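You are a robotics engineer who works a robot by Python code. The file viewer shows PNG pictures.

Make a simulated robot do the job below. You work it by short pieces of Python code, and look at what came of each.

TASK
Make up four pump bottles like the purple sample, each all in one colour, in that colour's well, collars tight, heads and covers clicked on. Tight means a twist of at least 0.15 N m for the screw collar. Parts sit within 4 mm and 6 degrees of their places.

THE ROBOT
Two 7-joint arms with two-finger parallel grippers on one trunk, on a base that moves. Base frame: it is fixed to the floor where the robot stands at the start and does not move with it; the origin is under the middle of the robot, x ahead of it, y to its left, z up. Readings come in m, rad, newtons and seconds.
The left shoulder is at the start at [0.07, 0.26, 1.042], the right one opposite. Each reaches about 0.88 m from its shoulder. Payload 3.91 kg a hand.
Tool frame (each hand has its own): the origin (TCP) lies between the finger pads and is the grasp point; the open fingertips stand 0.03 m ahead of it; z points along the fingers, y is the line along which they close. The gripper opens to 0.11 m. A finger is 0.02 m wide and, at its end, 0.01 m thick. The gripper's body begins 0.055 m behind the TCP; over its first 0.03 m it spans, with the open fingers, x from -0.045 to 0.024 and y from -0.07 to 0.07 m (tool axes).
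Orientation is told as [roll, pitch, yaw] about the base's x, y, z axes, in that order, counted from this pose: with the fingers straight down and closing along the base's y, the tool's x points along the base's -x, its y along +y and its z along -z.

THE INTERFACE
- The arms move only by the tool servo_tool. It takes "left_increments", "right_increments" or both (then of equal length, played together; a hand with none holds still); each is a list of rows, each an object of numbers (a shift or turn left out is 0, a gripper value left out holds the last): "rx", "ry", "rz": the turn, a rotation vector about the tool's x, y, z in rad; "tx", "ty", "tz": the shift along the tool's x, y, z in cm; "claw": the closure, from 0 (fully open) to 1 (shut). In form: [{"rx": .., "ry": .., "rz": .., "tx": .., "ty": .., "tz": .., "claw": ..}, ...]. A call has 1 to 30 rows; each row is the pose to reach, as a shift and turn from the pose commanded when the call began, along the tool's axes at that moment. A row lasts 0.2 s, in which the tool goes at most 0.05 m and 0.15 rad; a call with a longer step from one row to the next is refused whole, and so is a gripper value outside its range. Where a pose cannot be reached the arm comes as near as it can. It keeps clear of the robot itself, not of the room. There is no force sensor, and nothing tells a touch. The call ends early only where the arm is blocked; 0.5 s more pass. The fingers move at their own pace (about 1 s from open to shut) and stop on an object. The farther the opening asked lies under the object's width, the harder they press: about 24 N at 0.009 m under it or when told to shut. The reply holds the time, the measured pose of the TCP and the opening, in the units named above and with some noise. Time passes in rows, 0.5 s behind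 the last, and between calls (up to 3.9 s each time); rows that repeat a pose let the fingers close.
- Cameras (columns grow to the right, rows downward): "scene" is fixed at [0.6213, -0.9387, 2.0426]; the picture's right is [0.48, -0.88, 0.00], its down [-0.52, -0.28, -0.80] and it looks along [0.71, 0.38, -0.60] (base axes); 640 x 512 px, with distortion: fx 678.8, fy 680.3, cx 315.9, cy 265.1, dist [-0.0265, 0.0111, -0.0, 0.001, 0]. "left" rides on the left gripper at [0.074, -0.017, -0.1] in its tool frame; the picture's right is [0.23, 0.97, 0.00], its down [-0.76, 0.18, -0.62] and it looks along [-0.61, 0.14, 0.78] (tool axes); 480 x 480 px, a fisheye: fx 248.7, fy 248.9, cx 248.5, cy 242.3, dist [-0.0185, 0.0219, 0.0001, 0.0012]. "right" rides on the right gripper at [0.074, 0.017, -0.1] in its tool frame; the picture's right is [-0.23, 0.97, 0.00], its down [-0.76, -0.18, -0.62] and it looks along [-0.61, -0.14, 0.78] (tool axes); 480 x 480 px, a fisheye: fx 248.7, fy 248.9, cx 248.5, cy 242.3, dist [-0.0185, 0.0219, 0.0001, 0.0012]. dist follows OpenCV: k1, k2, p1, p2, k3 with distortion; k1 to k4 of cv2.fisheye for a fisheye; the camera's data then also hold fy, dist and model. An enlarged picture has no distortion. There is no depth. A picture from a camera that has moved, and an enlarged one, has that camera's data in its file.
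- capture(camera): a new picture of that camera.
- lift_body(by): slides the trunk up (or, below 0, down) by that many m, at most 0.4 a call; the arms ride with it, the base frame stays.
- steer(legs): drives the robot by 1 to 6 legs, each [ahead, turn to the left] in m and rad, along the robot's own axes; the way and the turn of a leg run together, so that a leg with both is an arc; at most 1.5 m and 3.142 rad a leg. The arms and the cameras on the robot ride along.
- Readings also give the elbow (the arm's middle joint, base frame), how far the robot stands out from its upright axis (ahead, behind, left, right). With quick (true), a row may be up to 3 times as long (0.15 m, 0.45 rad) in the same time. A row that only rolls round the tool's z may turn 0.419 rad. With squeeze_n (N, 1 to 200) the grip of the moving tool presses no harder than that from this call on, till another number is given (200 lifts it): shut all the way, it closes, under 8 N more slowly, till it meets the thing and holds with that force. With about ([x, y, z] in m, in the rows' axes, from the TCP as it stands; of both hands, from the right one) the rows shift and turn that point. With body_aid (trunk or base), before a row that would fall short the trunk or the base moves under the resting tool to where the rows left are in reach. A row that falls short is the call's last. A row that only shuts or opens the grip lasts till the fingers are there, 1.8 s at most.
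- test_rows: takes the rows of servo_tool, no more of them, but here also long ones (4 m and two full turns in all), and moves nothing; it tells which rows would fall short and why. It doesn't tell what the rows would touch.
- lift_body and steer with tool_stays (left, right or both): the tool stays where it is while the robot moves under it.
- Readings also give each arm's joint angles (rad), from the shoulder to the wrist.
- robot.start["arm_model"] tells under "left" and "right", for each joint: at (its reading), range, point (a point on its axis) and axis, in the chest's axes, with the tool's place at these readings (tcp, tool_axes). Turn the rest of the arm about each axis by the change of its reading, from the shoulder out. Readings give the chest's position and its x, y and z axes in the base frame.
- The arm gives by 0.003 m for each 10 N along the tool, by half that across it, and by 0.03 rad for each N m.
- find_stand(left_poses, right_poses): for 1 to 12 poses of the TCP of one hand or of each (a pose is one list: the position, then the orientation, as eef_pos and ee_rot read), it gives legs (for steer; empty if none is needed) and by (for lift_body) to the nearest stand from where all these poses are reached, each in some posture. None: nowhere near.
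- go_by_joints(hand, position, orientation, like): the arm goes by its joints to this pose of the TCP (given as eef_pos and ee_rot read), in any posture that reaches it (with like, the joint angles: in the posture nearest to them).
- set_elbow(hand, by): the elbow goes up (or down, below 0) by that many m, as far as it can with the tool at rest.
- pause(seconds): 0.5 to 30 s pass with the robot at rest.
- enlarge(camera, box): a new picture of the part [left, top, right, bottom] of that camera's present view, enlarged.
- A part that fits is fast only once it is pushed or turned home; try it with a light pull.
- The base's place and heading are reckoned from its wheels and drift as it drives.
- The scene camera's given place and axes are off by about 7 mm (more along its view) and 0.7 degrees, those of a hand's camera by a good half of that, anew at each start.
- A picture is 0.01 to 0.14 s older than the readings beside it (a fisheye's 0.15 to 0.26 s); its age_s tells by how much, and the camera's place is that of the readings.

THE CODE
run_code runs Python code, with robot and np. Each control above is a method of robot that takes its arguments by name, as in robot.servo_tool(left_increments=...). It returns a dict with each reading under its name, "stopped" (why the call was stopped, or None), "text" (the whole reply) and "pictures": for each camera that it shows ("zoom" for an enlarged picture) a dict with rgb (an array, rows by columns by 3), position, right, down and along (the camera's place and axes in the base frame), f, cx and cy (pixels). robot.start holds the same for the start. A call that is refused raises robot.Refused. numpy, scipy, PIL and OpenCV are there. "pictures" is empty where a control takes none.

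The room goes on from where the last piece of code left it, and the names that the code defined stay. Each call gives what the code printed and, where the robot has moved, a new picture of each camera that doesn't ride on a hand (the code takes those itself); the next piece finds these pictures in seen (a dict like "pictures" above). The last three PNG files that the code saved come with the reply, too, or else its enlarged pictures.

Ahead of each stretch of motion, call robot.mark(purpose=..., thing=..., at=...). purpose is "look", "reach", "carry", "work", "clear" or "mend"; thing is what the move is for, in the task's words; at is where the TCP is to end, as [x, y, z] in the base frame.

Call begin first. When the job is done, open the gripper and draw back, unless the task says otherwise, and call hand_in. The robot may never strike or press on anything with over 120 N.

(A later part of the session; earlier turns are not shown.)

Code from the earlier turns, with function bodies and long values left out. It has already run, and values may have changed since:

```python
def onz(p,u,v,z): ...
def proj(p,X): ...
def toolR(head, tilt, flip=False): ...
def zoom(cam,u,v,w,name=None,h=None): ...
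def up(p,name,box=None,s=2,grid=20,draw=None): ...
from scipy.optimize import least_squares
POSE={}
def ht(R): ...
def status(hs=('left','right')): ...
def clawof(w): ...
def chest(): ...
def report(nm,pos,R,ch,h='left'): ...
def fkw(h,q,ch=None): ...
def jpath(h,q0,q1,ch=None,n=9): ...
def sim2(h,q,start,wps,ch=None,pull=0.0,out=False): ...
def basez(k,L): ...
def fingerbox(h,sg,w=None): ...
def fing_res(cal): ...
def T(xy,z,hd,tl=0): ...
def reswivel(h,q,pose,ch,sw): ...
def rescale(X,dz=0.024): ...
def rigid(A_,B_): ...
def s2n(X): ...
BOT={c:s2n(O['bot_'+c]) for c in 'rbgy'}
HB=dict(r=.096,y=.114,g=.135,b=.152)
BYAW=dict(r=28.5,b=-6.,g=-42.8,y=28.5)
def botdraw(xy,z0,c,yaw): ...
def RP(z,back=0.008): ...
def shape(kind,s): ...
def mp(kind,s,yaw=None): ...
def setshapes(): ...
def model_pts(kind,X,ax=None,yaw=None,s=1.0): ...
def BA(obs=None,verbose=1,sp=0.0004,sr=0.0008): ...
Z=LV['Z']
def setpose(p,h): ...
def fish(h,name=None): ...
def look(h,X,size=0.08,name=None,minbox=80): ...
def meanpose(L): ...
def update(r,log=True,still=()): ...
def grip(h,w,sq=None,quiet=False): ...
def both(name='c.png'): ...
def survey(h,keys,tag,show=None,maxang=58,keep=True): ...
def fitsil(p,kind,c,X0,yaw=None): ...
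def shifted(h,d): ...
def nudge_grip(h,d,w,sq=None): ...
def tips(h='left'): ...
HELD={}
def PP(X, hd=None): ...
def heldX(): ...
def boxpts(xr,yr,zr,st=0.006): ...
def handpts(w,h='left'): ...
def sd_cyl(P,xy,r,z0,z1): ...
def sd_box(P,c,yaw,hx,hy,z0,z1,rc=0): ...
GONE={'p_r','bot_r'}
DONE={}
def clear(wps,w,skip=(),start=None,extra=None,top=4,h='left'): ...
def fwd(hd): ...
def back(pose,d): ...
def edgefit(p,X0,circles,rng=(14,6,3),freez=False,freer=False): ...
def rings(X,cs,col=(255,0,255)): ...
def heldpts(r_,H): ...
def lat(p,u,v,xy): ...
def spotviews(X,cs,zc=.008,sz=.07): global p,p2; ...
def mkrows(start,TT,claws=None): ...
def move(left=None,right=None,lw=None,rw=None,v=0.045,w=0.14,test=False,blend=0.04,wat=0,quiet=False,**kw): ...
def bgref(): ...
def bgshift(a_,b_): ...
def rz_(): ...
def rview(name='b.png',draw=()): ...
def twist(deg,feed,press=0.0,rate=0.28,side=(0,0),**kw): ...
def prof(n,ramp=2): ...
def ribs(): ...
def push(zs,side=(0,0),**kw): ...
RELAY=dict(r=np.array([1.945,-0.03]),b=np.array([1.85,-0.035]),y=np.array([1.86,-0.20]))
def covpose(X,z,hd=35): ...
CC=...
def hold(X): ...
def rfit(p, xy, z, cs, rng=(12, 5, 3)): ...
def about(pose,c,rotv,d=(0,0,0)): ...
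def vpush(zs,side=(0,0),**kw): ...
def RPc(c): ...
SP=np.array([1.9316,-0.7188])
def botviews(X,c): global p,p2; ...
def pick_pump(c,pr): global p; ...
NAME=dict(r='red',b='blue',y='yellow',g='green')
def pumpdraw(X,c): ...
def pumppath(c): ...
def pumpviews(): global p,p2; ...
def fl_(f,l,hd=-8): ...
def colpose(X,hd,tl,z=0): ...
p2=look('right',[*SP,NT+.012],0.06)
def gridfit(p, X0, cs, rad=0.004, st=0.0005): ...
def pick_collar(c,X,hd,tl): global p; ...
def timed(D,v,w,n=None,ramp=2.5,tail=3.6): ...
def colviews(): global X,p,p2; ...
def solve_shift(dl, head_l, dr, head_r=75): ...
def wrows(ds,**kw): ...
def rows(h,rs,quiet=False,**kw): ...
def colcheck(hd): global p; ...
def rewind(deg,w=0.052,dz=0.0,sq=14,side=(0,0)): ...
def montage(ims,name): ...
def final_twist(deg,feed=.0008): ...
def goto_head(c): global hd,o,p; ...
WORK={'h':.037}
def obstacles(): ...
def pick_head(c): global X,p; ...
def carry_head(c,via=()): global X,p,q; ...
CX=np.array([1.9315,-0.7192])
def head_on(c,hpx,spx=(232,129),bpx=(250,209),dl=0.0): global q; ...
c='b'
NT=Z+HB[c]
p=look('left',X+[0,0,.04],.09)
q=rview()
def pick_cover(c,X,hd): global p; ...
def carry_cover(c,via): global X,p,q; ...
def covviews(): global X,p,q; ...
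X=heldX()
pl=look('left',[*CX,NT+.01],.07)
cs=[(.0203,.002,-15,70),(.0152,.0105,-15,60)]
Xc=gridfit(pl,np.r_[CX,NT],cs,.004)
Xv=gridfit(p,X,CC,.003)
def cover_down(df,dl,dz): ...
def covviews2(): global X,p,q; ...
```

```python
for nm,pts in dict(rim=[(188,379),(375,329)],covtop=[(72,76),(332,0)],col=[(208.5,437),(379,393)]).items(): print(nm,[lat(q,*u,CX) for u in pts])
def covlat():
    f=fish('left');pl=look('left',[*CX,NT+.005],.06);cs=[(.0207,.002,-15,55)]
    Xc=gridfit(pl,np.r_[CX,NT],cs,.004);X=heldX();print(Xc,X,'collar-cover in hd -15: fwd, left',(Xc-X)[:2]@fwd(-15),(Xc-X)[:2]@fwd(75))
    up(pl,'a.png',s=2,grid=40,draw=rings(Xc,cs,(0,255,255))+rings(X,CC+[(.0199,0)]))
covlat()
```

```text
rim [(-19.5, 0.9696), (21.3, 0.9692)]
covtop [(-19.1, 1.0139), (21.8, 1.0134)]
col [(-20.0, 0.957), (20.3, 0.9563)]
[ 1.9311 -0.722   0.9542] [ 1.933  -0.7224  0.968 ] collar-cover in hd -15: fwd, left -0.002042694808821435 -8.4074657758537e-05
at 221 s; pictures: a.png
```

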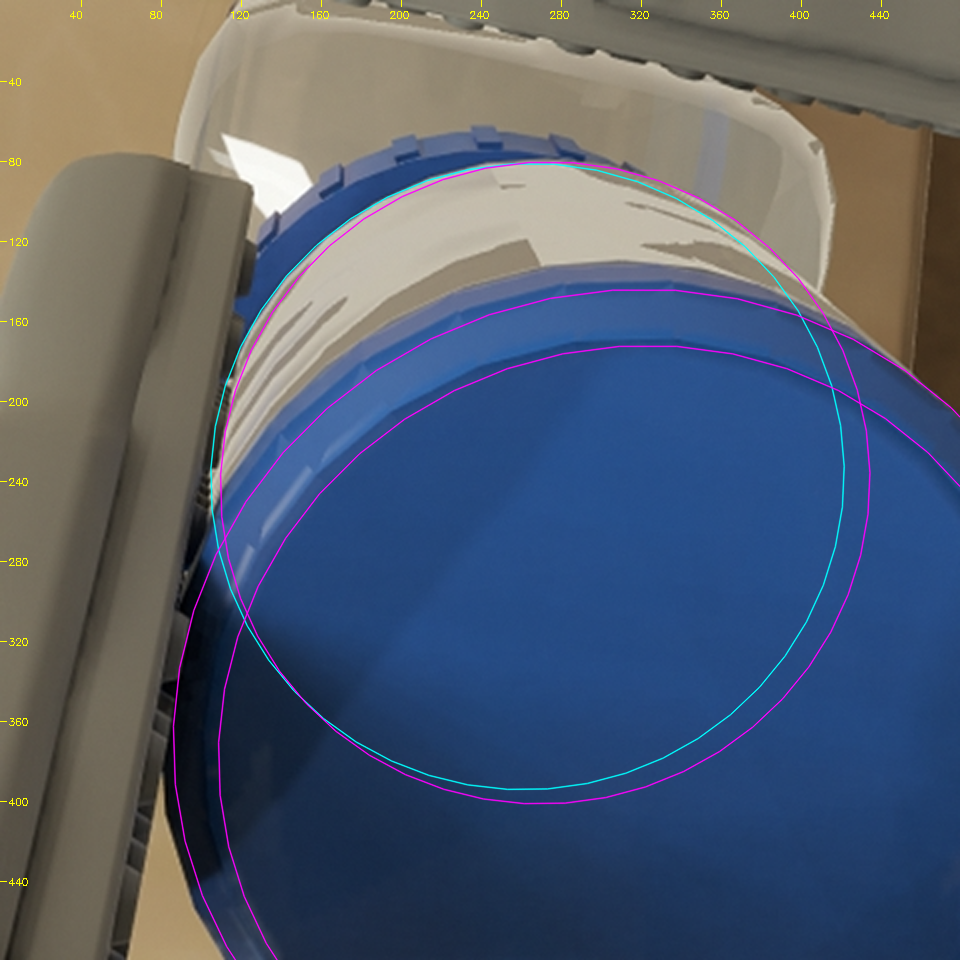

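```python
pl=look('left',[*CX,NT+.005],.06)
P_=np.array([onz(pl,u,v,NT+.0015)[:2] for u,v in [(243,63),(202,67.5),(165,83),(132,108),(281,67)]])
s=least_squares(lambda v:(np.linalg.norm(P_-v,axis=1)-.0212)*1e3,CX);print(s.x,s.fun)
s2=least_squares(lambda v:(np.linalg.norm(P_-v[:2],axis=1)-v[2])*1e3,np.r_[CX,.021]);print(s2.x,s2.fun)
d=s.x-heldX()[:2];print(d@fwd(-15),d@fwd(75))
```

```text
[ 1.9329 -0.7196] [-0.0393  0.094   0.0256 -0.0619 -0.0292]
[ 1.9338 -0.7194  0.0204] [-0.0608  0.0437  0.0002 -0.0077  0.0246]
-0.0008555904732239726 0.002731334782950627
at 221 s; pictures: 789_zoom.png
```

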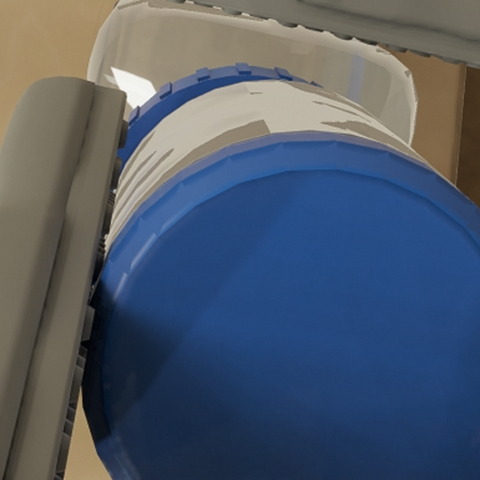

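```python
def cover_press(df,dl,gap):
    global q
    d=fl_(df,dl,-15);robot.mark(purpose='work',thing=NAME[c]+' cover',at=list(POSE['left'][0]+d-[0,0,gap]))
    z0=POSE['left'][0][2]
    wrows([d*.8-[0,0,.0005],d-[0,0,.0015],d-[0,0,.004],d-[0,0,gap-.005],d-[0,0,gap-.002],d-[0,0,gap+.001],d-[0,0,gap+.0035],d-[0,0,gap+.0047]])
    print('went down',z0-POSE['left'][0][2],'of',gap)
    q=look('right',[*CX,NT+.02],.07);up(q,'b.png',s=2,grid=40);p=look('left',heldX()+[0,0,.02],.09);up(p,'a.png',s=1.5,grid=40,draw=rings(heldX(),CC+[(.0199,0)]))
cover_press(-.7,2.3,.0127)
```

```text
left [ 1.9293 -0.719   1.002 ] head/tilt/lean -15.22 20.31 0.07 w 0.0388 q [2.06, 0.24, -2.2, 2.13, -0.89, -0.19, -0.05] elb [1.84, -0.51, 1.39]
right [ 1.9294 -0.7269  0.9141] head/tilt/lean 75.0 90.22 0.17 w 0.0493 q [0.82, 0.35, -1.52, 1.6, 0.13, 0.12, -2.29] elb [1.77, -1.2, 0.98]
went down 0.012479971675749546 of 0.0127
at 223 s; pictures: scene, b.png, a.png
```

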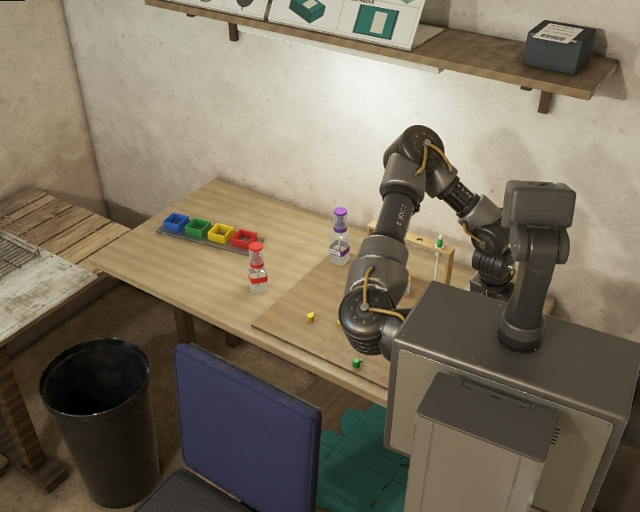

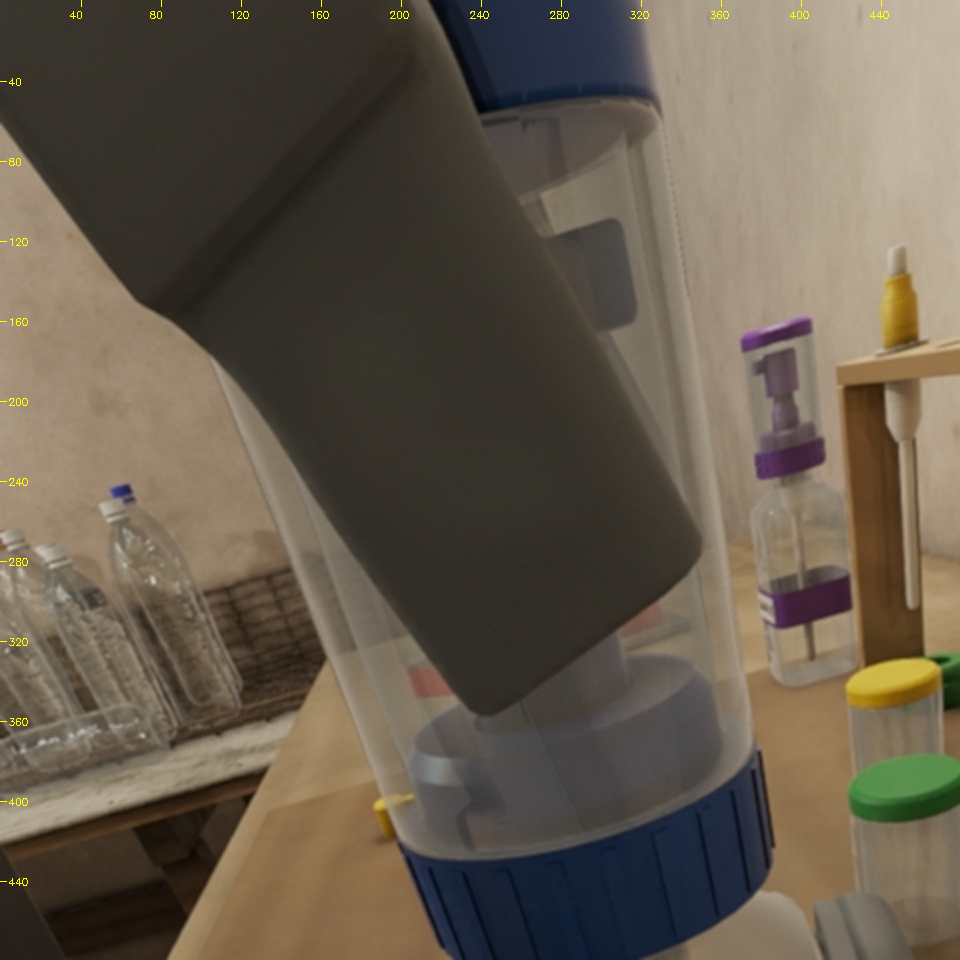

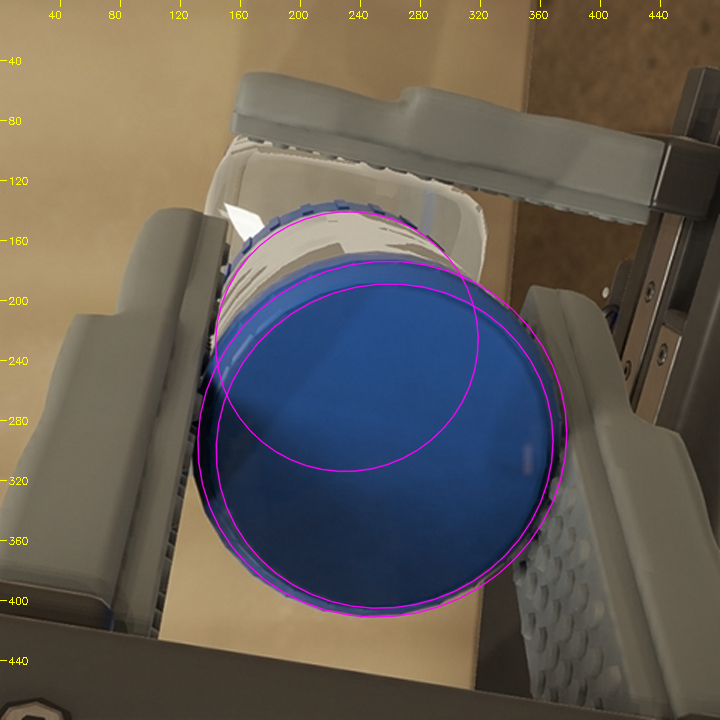

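```python
def cover_pull():
    global q
    robot.mark(purpose='work',thing=NAME[c]+' cover',at=list(POSE['left'][0]+[0,0,.004]))
    a_=rz_()['rgb'];z1=POSE['left'][0][2];zr=POSE['right'][0][2];BG=bgref()
    vpush([-.003,-.006,-.009]);print('left up',POSE['left'][0][2]-z1,'right up',POSE['right'][0][2]-zr,bgshift(BG,bgref()))
    q=rz_();montage([a_,q['rgb']],'b.png')
cover_pull()
```

```text
left [ 1.929  -0.7181  1.0043] head/tilt/lean -15.05 20.22 0.04 w 0.0388 q [2.07, 0.24, -2.2, 2.13, -0.89, -0.18, -0.04] elb [1.84, -0.51, 1.39]
right [ 1.9287 -0.7258  0.9174] head/tilt/lean 75.07 90.22 0.09 w 0.0493 q [0.82, 0.35, -1.52, 1.61, 0.13, 0.12, -2.28] elb [1.77, -1.19, 0.98]
left up 0.002348683808903962 right up 0.0033009423558993944 yaw mrad 2.3 pitch 0.8 match 1.00
at 224 s; pictures: scene, b.png
```

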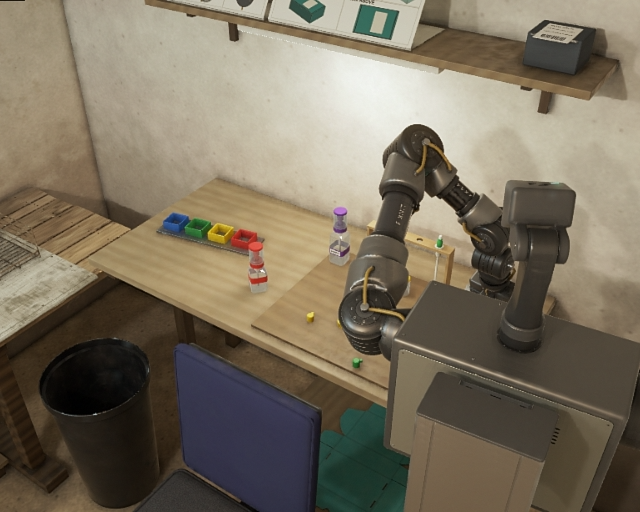

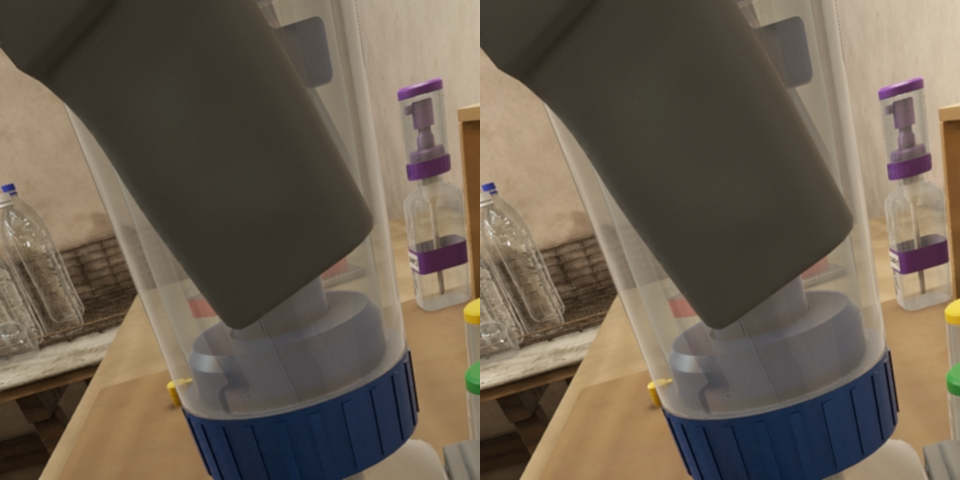

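```python
Xb=heldX()-[0,0,HB[c]+.002];print(Xb)
HELD['off']=POSE['left'][1].T@(Xb-POSE['left'][0]);HELD['hd']=ht(POSE['left'][1])[0];HELD['R']=toolR(*ht(POSE['left'][1])[:2]);print(HELD)
WORK['h']=None
RX=RELAY[c]
wl=[PP([Xb[0]+.006,Xb[1]+.03,Z+.03]),PP([1.925,-.60,Z+.065],-5),PP([1.86,-.16,Z+.065],38),PP([*RX,Z+.04],45),PP([*RX,Z+.005],45)]
print(clear(wl[:-1],.04,('other','table'),extra=heldpts(.03,.21),top=6))
move(left=wl,test=True)
```

```text
[ 1.9327 -0.7189  0.8004]
{'off': array([-0.0669, -0.0003,  0.1927]), 'R': array([[ 0.9062, -0.2597,  0.3338],
       [-0.2437, -0.9657, -0.0897],
       [ 0.3456,  0.    , -0.9384]]), 'hd': -15.05}
[('col_y', 33), ('done_r', 34), ('h_y', 35), ('board', 37), ('bot_g', 76), ('h_g', 80)]
left 20 rows; sim [ 2.4373  1.422  -2.5556  1.1795 -1.1898 -0.019  -1.0596] 0.019396354485115348
every row is in reach
at 224 s; pictures: scene
```

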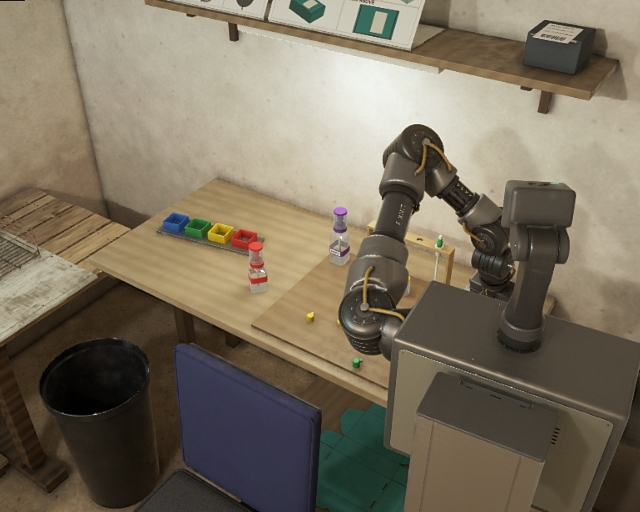

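```python
robot.mark(purpose='carry',thing='blue pump bottle',at=list(wl[-1][0]))
grip('right',.075,quiet=True)
move(left=wl,rw=.11,v=.04)
X=heldX();print(X)
def seeb(X,c,yaw):
    global p,p2
    p2=zoom('scene',*proj(seen['scene'],X+[0,0,.1]),130);up(p2,'b.png',s=1.5,grid=40)
    p=look('left',X+[0,0,.1],.2);up(p,'a.png',s=1.5,grid=40,draw=botdraw(X[:2],X[2],c,yaw)[3:]+rings(X+[0,0,HB[c]+.002],CC))
seeb(X,c,45)
```

```text
left n 23 err mm [-0.6 -3.2  0.7] deg [ 0.05 -0.08  0.07]
left [ 1.8469 -0.0411  1.0083] head/tilt/lean 45.07 20.31 0.02 w 0.0388 q [2.15, 1.46, -2.15, 1.17, -1.27, -0.1, -1.11] elb [1.57, -0.2, 1.26]
right [ 1.9289 -0.7266  0.9155] head/tilt/lean 75.05 90.19 0.08 w 0.1103 q [0.81, 0.35, -1.52, 1.6, 0.13, 0.13, -2.29] elb [1.77, -1.19, 0.98]
[ 1.8497 -0.0381  0.8044]
at 230 s; pictures: scene, b.png, a.png
```

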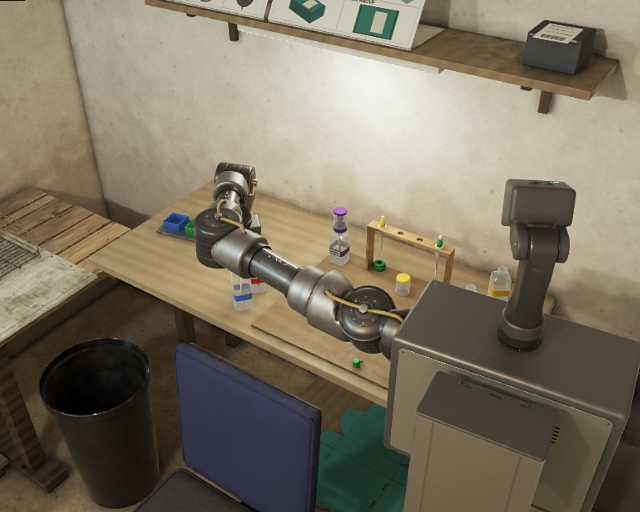

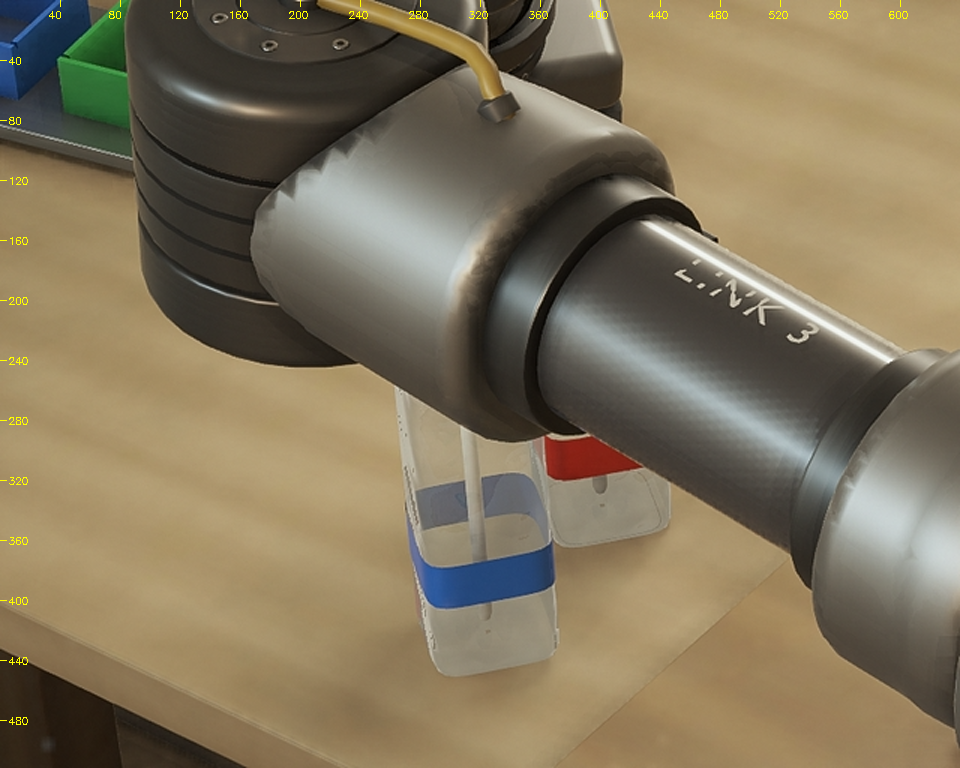

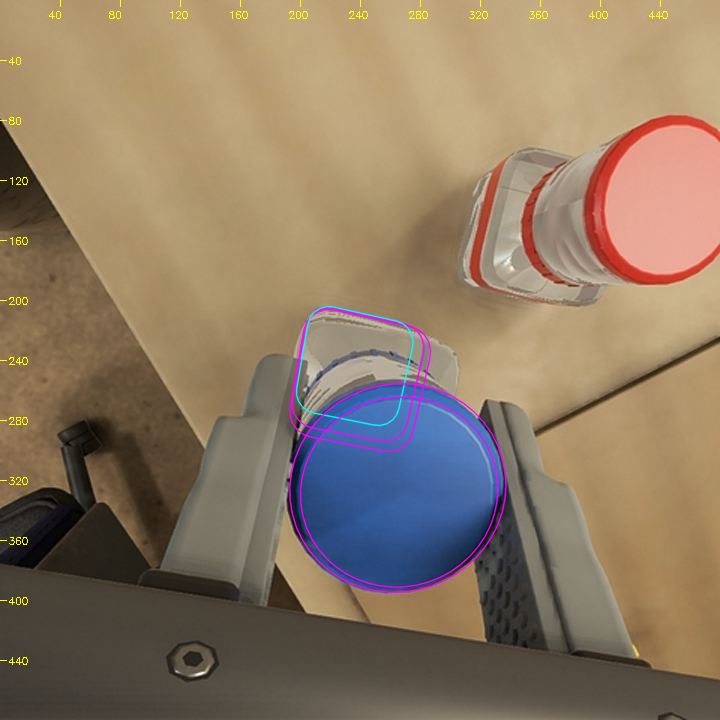

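```python
robot.mark(purpose='carry',thing='blue pump bottle',at=list(POSE['left'][0]-[0,0,.007]))
R_=POSE['left'][1];rs=[dict(zip(('tx','ty','tz'),map(float,R_.T@[0,0,-z*100]))) for z in(.004,.0068,.0078)];rs.append(dict(rs[-1],claw=clawof(.062)))
rows('left',rs)
DONE['b']=heldX()[:2].copy();print(DONE)
seeb(np.r_[DONE['b'],Z],'b',45)
c='y';XB=BOT['y']+[.003,.002];NT=Z+HB[c]
def botpose(X,z,hd,tl): return T(X+.006*np.sin(np.radians(tl))*fwd(hd),z,hd,tl)
wl=[back(POSE['left'],.05),T([1.88,-.2],1.06,30,20),T([2.02,-.58],1.03,0,18),botpose(XB,NT+.06,-8,18),botpose(XB,NT+.035,-8,18)]
print(clear(wl,.06,('bot_y',),top=6),clear([botpose(XB,NT-.013,-8,18)],.05,('bot_y',),start=wl[-1]))
move(left=wl+[botpose(XB,NT-.013,-8,18)],right=[RPc(c)],test=True)
for hd in(-51.5,38.5): report('spot %g'%hd,*botpose(SP,NT-.013,hd,18),chest());print(clear([botpose(SP,NT-.013,hd,18)],.04,start=False))
```

```text
left [ 1.8478 -0.0394  1.0005] head/tilt/lean 45.03 20.23 -0.09 w 0.0616 q [2.12, 1.46, -2.16, 1.16, -1.24, -0.09, -1.1] elb [1.57, -0.2, 1.26]
right [ 1.929  -0.7265  0.9154] head/tilt/lean 75.12 90.23 0.12 w 0.1103 q [0.81, 0.35, -1.52, 1.6, 0.13, 0.13, -2.29] elb [1.77, -1.19, 0.98]
{'r': array([ 1.945, -0.03 ]), 'b': array([ 1.8501, -0.0362])}
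[('done_b', 2), ('done_r', 41), ('wall', 51), ('bar', 59), ('post-1', 59), ('bot_g', 72)] [('wall', 51), ('post-1', 53), ('bar', 53), ('bot_g', 77)]
left 24 rows; sim [ 1.6084 -0.0554 -2.4865  0.5112 -0.7393  0.5788 -0.7432] 0.002541203441388828
right 24 rows; sim [ 0.7675  0.3104 -1.5408  1.4745  0.1607  0.22   -2.3176] 6.873707481971477e-05
left hand would fall short: row 5 (row 5: joint 3, 5 at its end (1 is at the shoulder); short by 0.033 m and 0.052 rad; another posture of the arm reaches the last pose; with body_aid the robot looks for a place from which the rows are in reach)
Traceback (most recent call last):
  File "code119", line 11, in <module>
    for hd in(-51.5,38.5): report('spot %g'%hd,*botpose(SP,NT-.013,hd,18),chest());print(clear([botpose(SP,NT-.013,hd,18)],.04,start=False))
                           ~~~~~~^^^^^^^^^^^^^^^^^^^^^^^^^^^^^^^^^^^^^^^^^^^^^^^^^
  File "code18", line 24, in report
    S_=ana(h,pos,R,ch)
  File "code18", line 6, in ana
    for q,m_,_ in iks(h,pos,R,ch,8):
                  ~~~^^^^^^^^^^^^^^
  File "code10", line 46, in iks
    m=AMn[h];q0=m['at'] if i==0 else rs.uniform(m['rng'][:,0]*.8,m['rng'][:,1]*.8)
                                     ^^^^^^^^^^
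AttributeError: 'list' object has no attribute 'uniform'
at 231 s; pictures: scene, b.png, a.png
```

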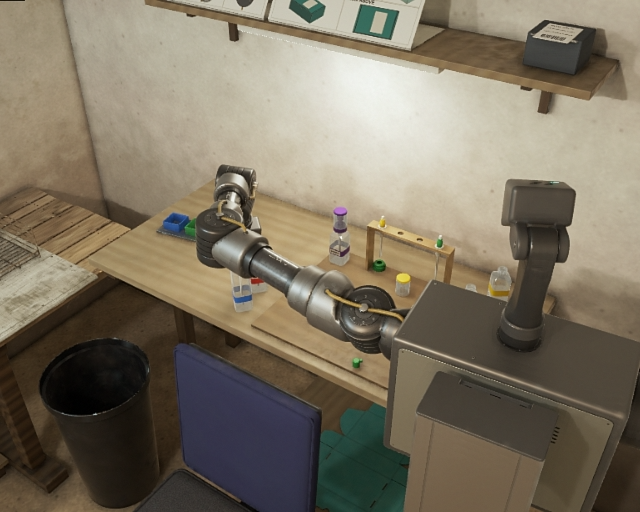

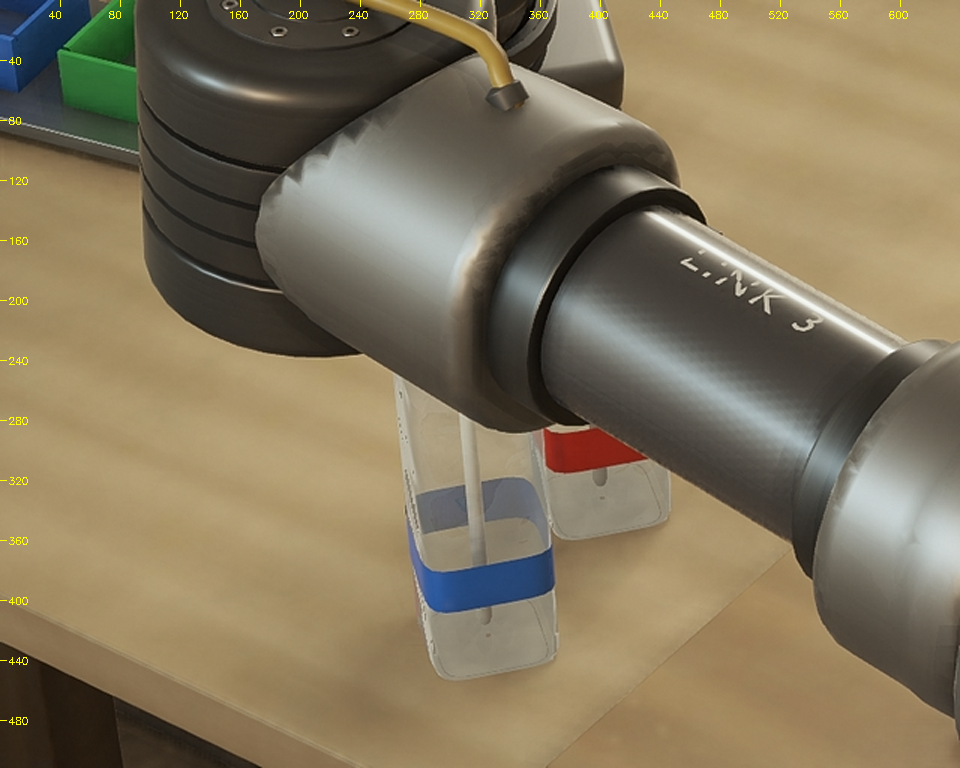

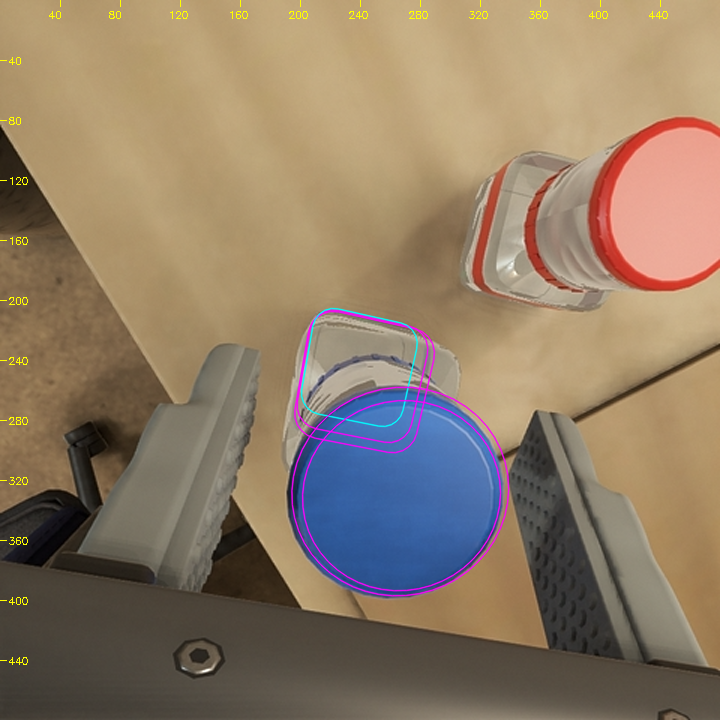

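```python
rs=np.random.RandomState(1)
x0,R0_=POSE['left'];t0=tips()
cands={'A':[T(t0[:2]-.05*fwd(45),t0[2]+.015,45,25),T([1.86,-.25],1.0,25,25),T([2.02,-.58],1.0,0,20)],
'B':[T(t0[:2]-.05*fwd(45),t0[2]+.02,45,30),T([1.88,-.25],1.0,25,30),T([2.03,-.58],1.0,0,22)]}
for nm,v_ in cands.items():
    wl=v_+[botpose(XB,NT+.06,-8,18),botpose(XB,NT+.035,-8,18)]
    print(nm,clear(wl,.062,('bot_y',),top=6))
    move(left=wl+[botpose(XB,NT-.013,-8,18)],right=[RPc(c)],test=True)
for hd in(-51.5,38.5): report('spot %g'%hd,*botpose(SP,NT-.013,hd,18),chest());print(clear([botpose(SP,NT-.013,hd,18)],.04,start=False))
```

```text
A [('done_b', 9), ('done_r', 41), ('bar', 50), ('post-1', 50), ('wall', 51), ('bot_g', 54)]
left 24 rows; sim [ 1.5495 -0.0935 -2.3795  0.334  -0.8749  0.577  -0.923 ] 0.00016785581840018552
right 24 rows; sim [ 0.7675  0.3104 -1.5408  1.4745  0.1607  0.22   -2.3176] 6.873707481971477e-05
every row is in reach
B [('done_b', 9), ('done_r', 41), ('bar', 48), ('post-1', 48), ('wall', 51), ('bot_g', 54)]
left 24 rows; sim [ 1.5604 -0.0834 -2.3887  0.3701 -0.8571  0.5706 -0.8963] 0.00016186592278972042
right 24 rows; sim [ 0.7675  0.3104 -1.5408  1.4745  0.1607  0.22   -2.3176] 6.873707481971477e-05
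every row is in reach
spot -51.5 NONE
[('other', 17), ('bot_g', 99), ('table', 99), ('board', 150)]
spot 38.5    sw(j2<90) (16.0, 54.0) sw(j2>90) None best [ 1.88  0.01 -2.23  1.91 -1.12 -0.09  0.93] m0.34 sw37
[('other', 13), ('table', 99), ('bot_g', 129), ('board', 151)]
at 231 s; pictures: scene
```

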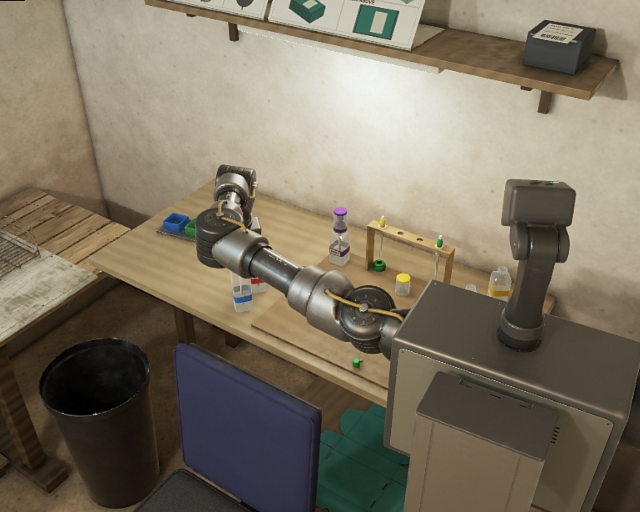

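```python
wl=cands['A']+[botpose(XB,NT+.06,-8,18),botpose(XB,NT+.035,-8,18)]
robot.mark(purpose='reach',thing='yellow bottle',at=list(wl[-1][0]))
move(left=wl,right=[RPc(c)],lw=.05,wat=.5)
p=look('left',[*XB,NT-.03],.12);up(p,'a.png',s=2,grid=40,draw=botdraw(XB,Z,c,BYAW[c]))
p2=look('left',[*XB,NT],.05);NC=[(.0125,0),(.0102,0)];X1=gridfit(p2,np.r_[XB,NT],NC,.006);print(X1,X1[:2]-XB);up(p2,'b.png',s=1.5,grid=40,draw=rings(X1,NC))
```

```text
left n 23 err mm [-0.5  1.   2.2] deg [-0.02 -0.18 -0.11]
right n 23 err mm [ 1.5 -0.9 -1.4] deg [-0.34  0.06  0.01]
left [ 2.2079 -0.6651  0.9799] head/tilt/lean -8.11 18.18 -0.01 w 0.0498 q [1.66, -0.04, -2.3, 0.47, -0.95, 0.52, -0.94] elb [1.88, -0.61, 1.25]
right [ 1.9305 -0.7277  0.8732] head/tilt/lean 75.01 89.65 0.03 w 0.1103 q [0.77, 0.32, -1.54, 1.48, 0.16, 0.22, -2.32] elb [1.76, -1.18, 0.97]
[ 2.2207 -0.6653  0.9142] [0.0049 0.0019]
at 236 s; pictures: scene, a.png, b.png
```

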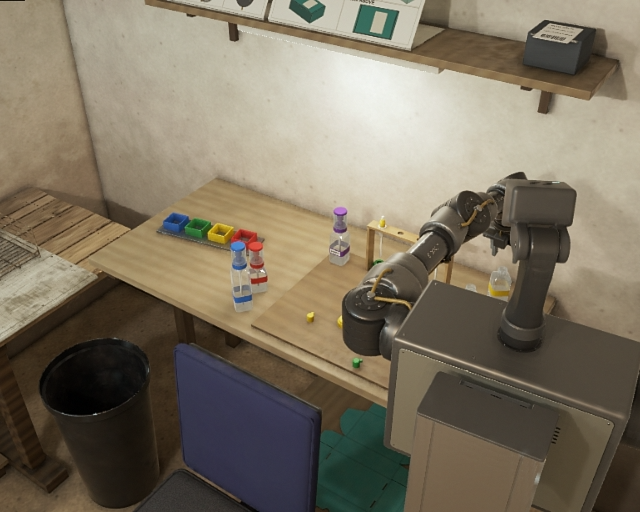

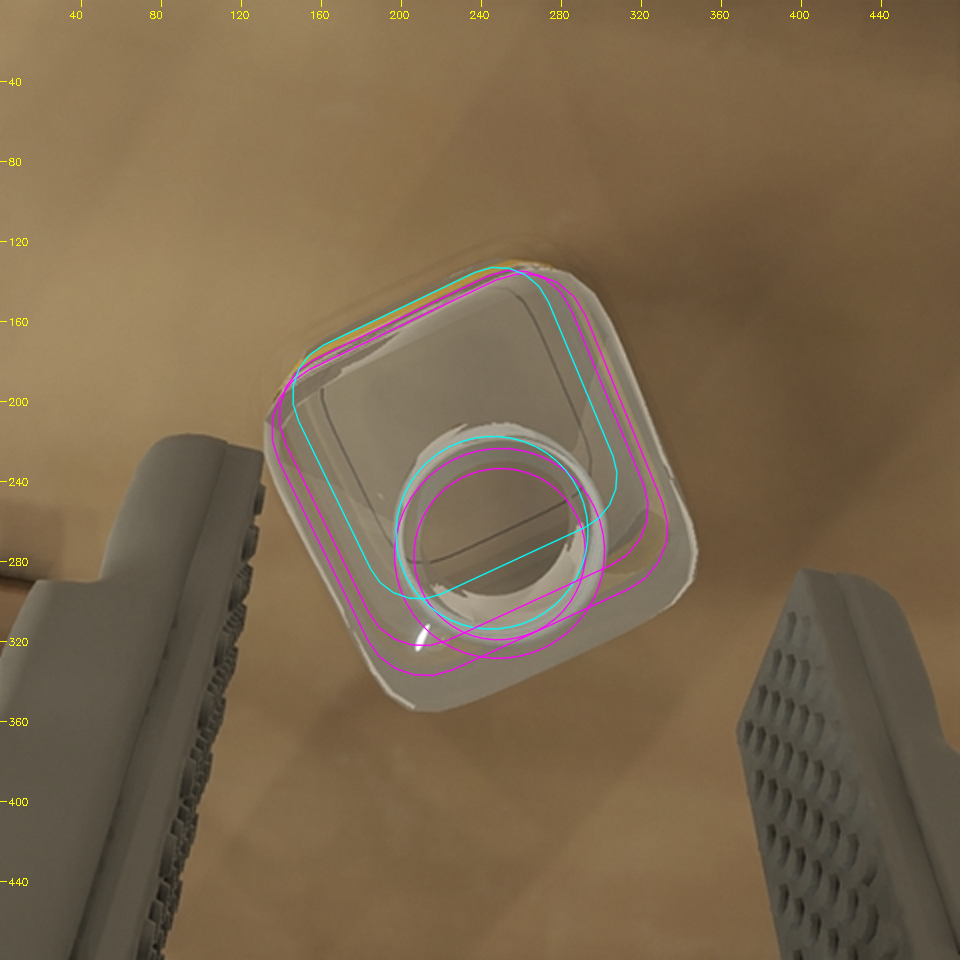

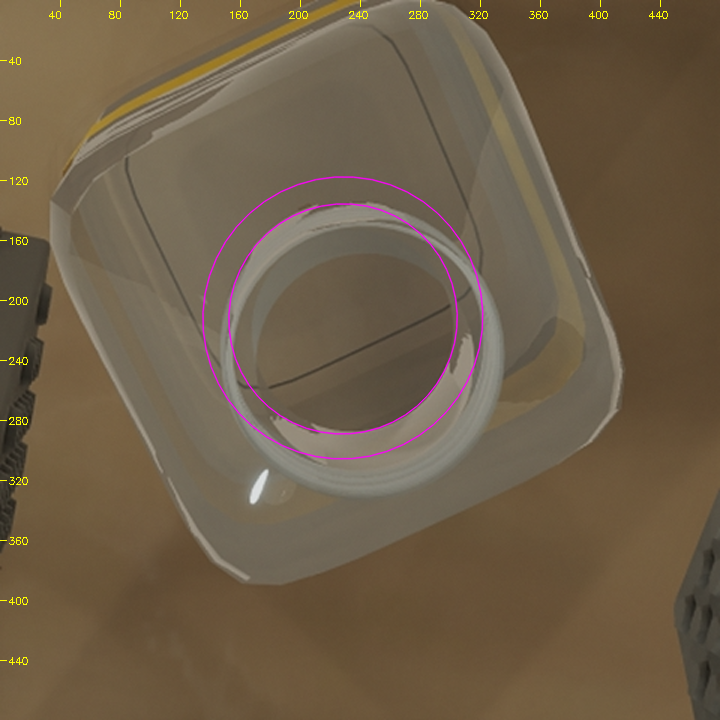

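```python
X1=onz(p2,242,240,NT);print(X1,X1[:2]-XB)
g=botpose(X1[:2],NT-.0125,-8,18);robot.mark(purpose='reach',thing='yellow bottle',at=list(g[0]))
move(left=[g],v=.025)
p2=look('left',[*X1[:2],NT],.05);up(p2,'b.png',s=1.5,grid=40,draw=rings(X1,NC))
```

```text
[ 2.2173 -0.6673  0.9142] [ 0.0015 -0.0002]
left n 6 err mm [-0.4 -0.6 -1.6] deg [ 0.05 -0.22  0.  ]
left [ 2.2095 -0.6669  0.9287] head/tilt/lean -8.0 18.21 -0.08 w 0.0498 q [1.56, -0.09, -2.4, 0.36, -0.85, 0.57, -0.89] elb [1.88, -0.63, 1.21]
at 238 s; pictures: scene, b.png
```

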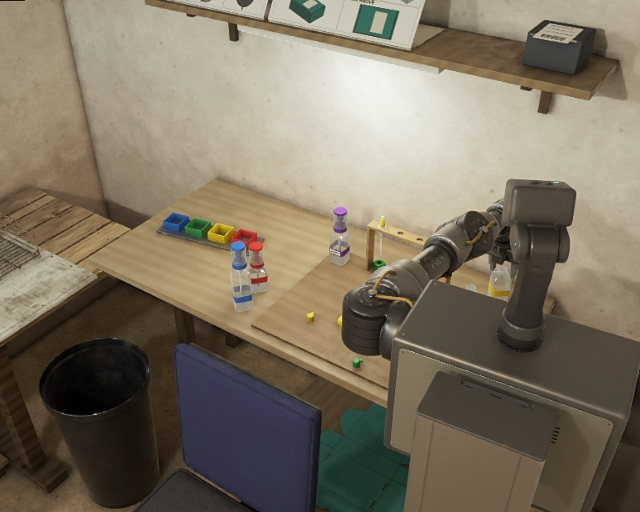

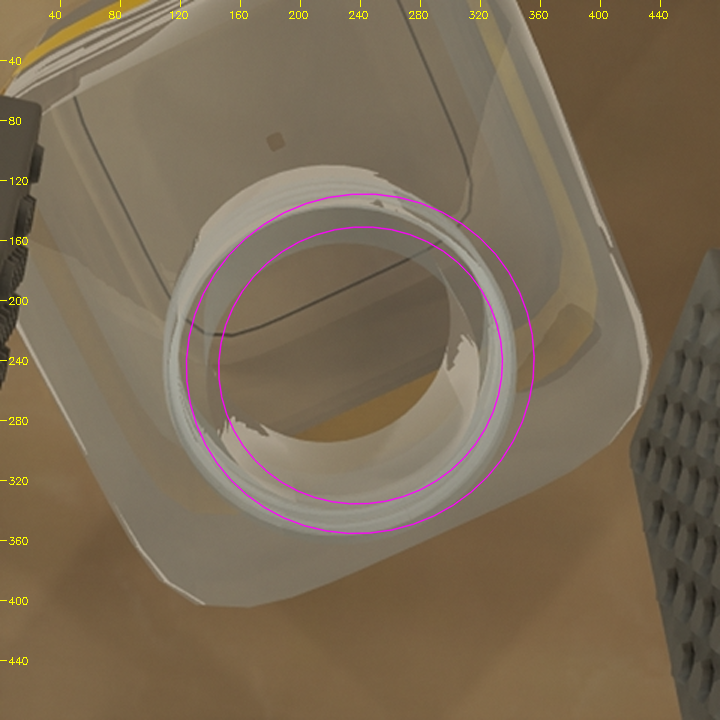

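```python
X1=onz(p2,227,242,NT);x,R=POSE['left'];rel=R.T@(X1-x);print(rel)
nudge_grip('left',R@[0,rel[1],0],0,15)
x,R=POSE['left'];X1=x+R@[rel[0],0,rel[2]];hold(np.r_[X1[:2],Z]);GONE.add('bot_y')
p=look('left',[*X1[:2],NT-.03],.12);up(p,'a.png',s=2,grid=40,draw=botdraw(heldX()[:2],Z,c,BYAW[c]))
X=heldX();HS=HELD['hd']+75-BYAW[c];print(HS)
wl=[PP(X+[-.005,-.003,.035]),PP([2.16,-.712,Z+.09],0),PP([2.04,-.735,Z+.115],18),PP([*SP,Z+.115],HS),PP([*SP,Z+.006],HS)]
print(clear(wl,.025,('table',),extra=np.r_[heldpts(.032,.09),heldpts(.013,.115)],top=6));move(left=wl,test=True,blend=.03)
```

```text
[ 0.0029 -0.0021  0.0162]
left [ 2.2108 -0.6641  0.9289] head/tilt/lean -8.06 17.81 0.15 w 0.0239 q [1.55, -0.1, -2.44, 0.33, -0.83, 0.63, -0.87] elb [1.87, -0.63, 1.2]
held at [-0.0325 -0.0001  0.1263]
38.44
[('other', 22), ('bot_g', 43), ('board', 45), ('wall', 48), ('post-1', 51), ('bar', 51)]
left 14 rows; sim [ 1.7391  0.1016 -1.9843  1.89   -1.3816 -0.1624  0.8777] 0.00019572960530190466
every row is in reach
at 239 s; pictures: scene, a.png
```

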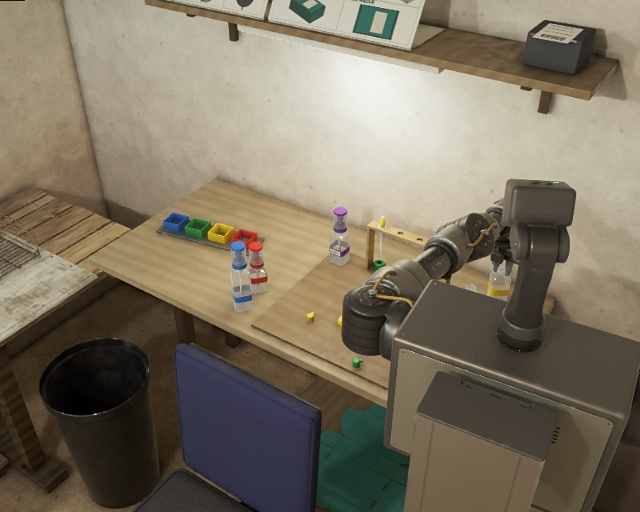

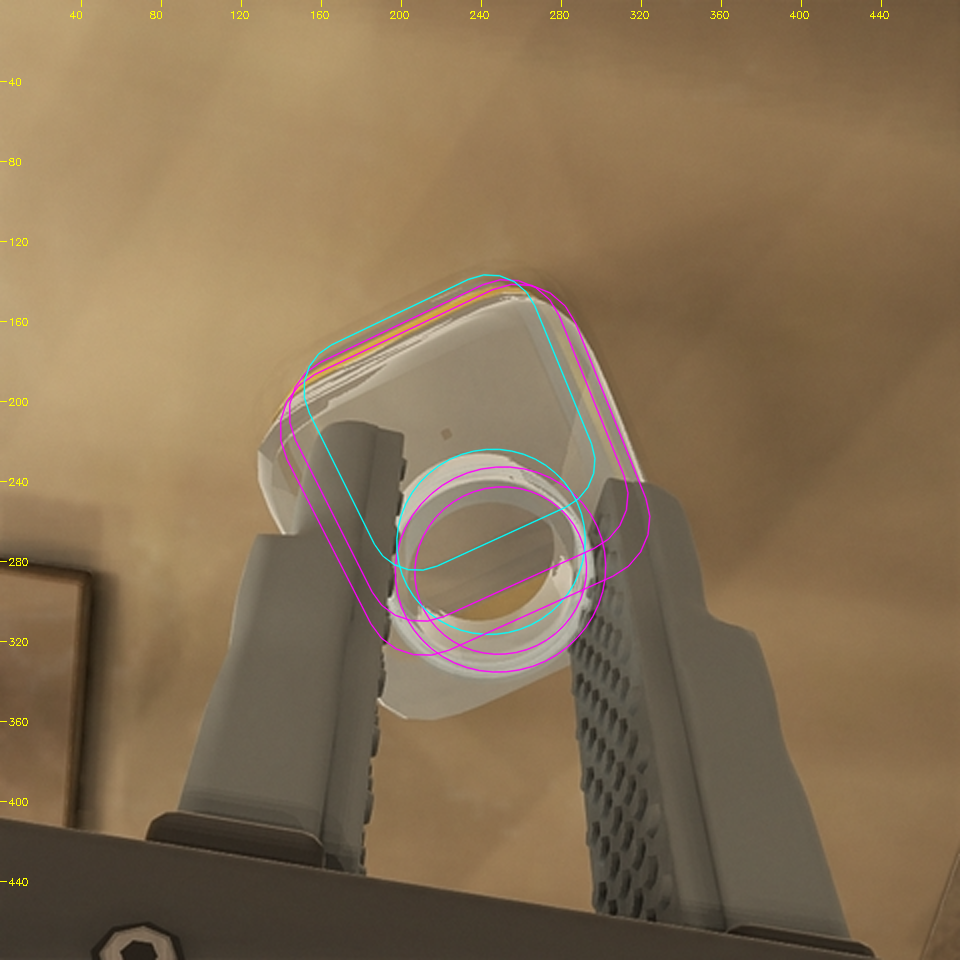

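```python
robot.mark(purpose='carry',thing='yellow bottle',at=list(wl[-1][0]))
move(left=wl,blend=.03,v=.04);X=heldX();print(X);botviews(X,c)
```

```text
left n 15 err mm [ 0.5 -1.  -0.1] deg [ 0.15 -0.29 -0.03]
left [ 1.9261 -0.7247  0.9348] head/tilt/lean 38.41 18.13 0.06 w 0.0239 q [1.86, 0.03, -2.16, 1.91, -1.19, -0.1, 0.92] elb [1.87, -0.59, 1.32]
[ 1.9327 -0.7195  0.8047]
at 242 s; pictures: scene, a.png, b.png
```

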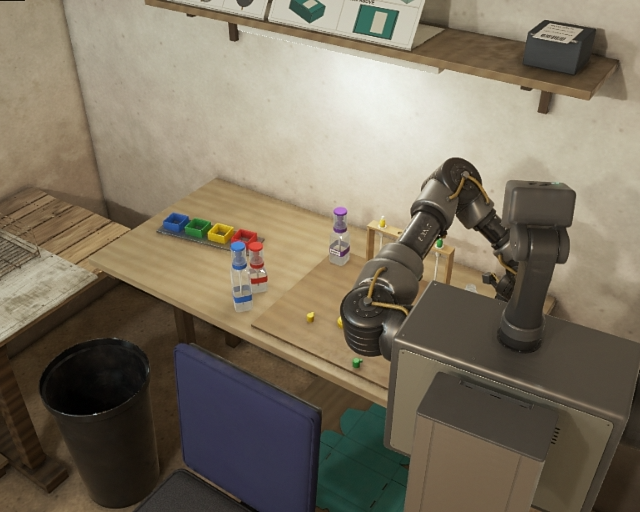

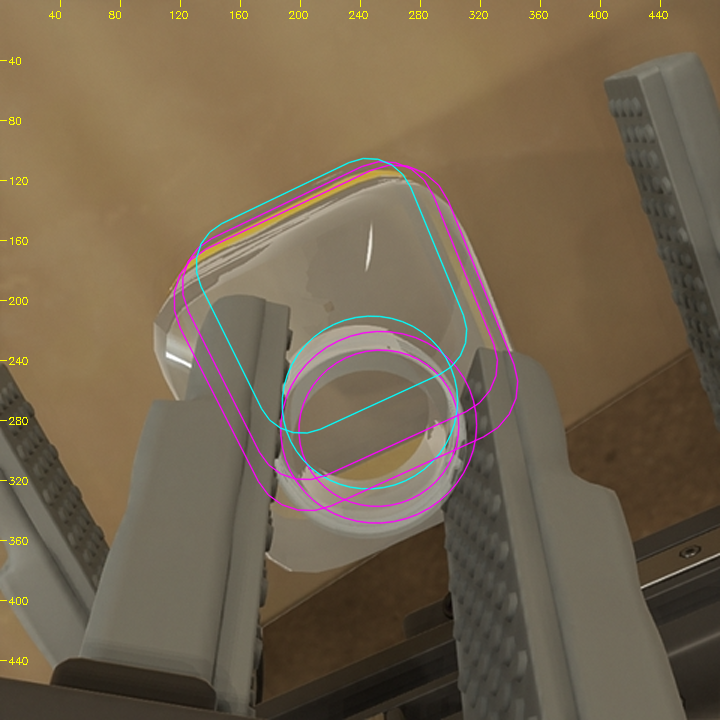

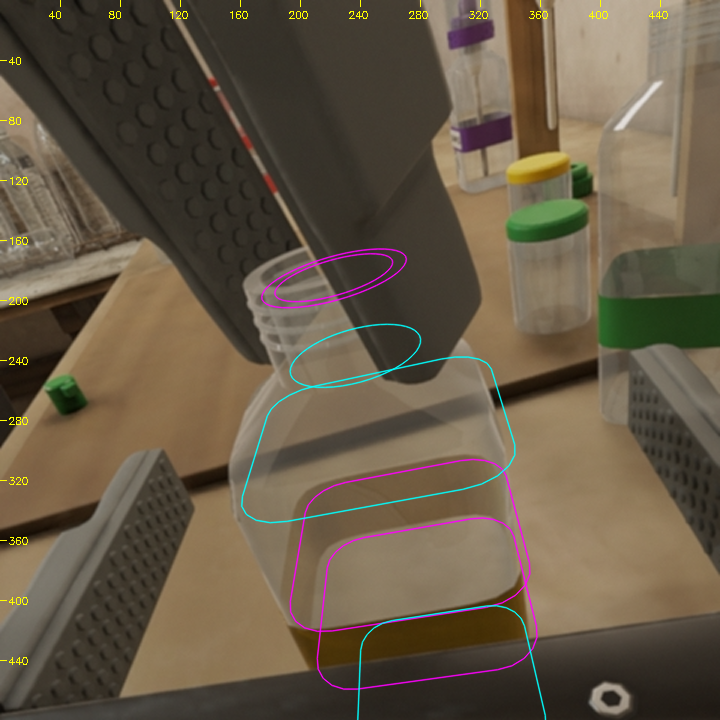

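```python
def setdown(zs,w,side=(0,0)):
    R_=POSE['left'][1];rr=[dict(zip(('tx','ty','tz'),map(float,R_.T@[side[0]*100,side[1]*100,-z*100]))) for z in zs];rr.append(dict(rr[-1],claw=clawof(w)))
    return rows('left',rr,quiet=True)
robot.mark(purpose='carry',thing='yellow bottle',at=list(POSE['left'][0]-[0,0,.0065]))
setdown((.004,.0063,.007),.045,side=(.0006,0))
robot.mark(purpose='reach',thing='yellow bottle',at=list(POSE['right'][0]))
grip('right',0,200);status(['left'])
WORK['h']=0.0
botviews(np.r_[SP,Z],c)
```

```text
right [ 1.9305 -0.7275  0.8739] head/tilt/lean 75.04 89.63 -0.01 w 0.0494 q [0.77, 0.32, -1.54, 1.49, 0.15, 0.21, -2.32] elb [1.76, -1.18, 0.97]
left [ 1.9277 -0.7254  0.9285] head/tilt/lean 38.43 18.06 -0.08 w 0.0449 q [1.85, 0.03, -2.16, 1.9, -1.19, -0.1, 0.92] elb [1.87, -0.59, 1.32]
at 245 s; pictures: scene, a.png, b.png
```

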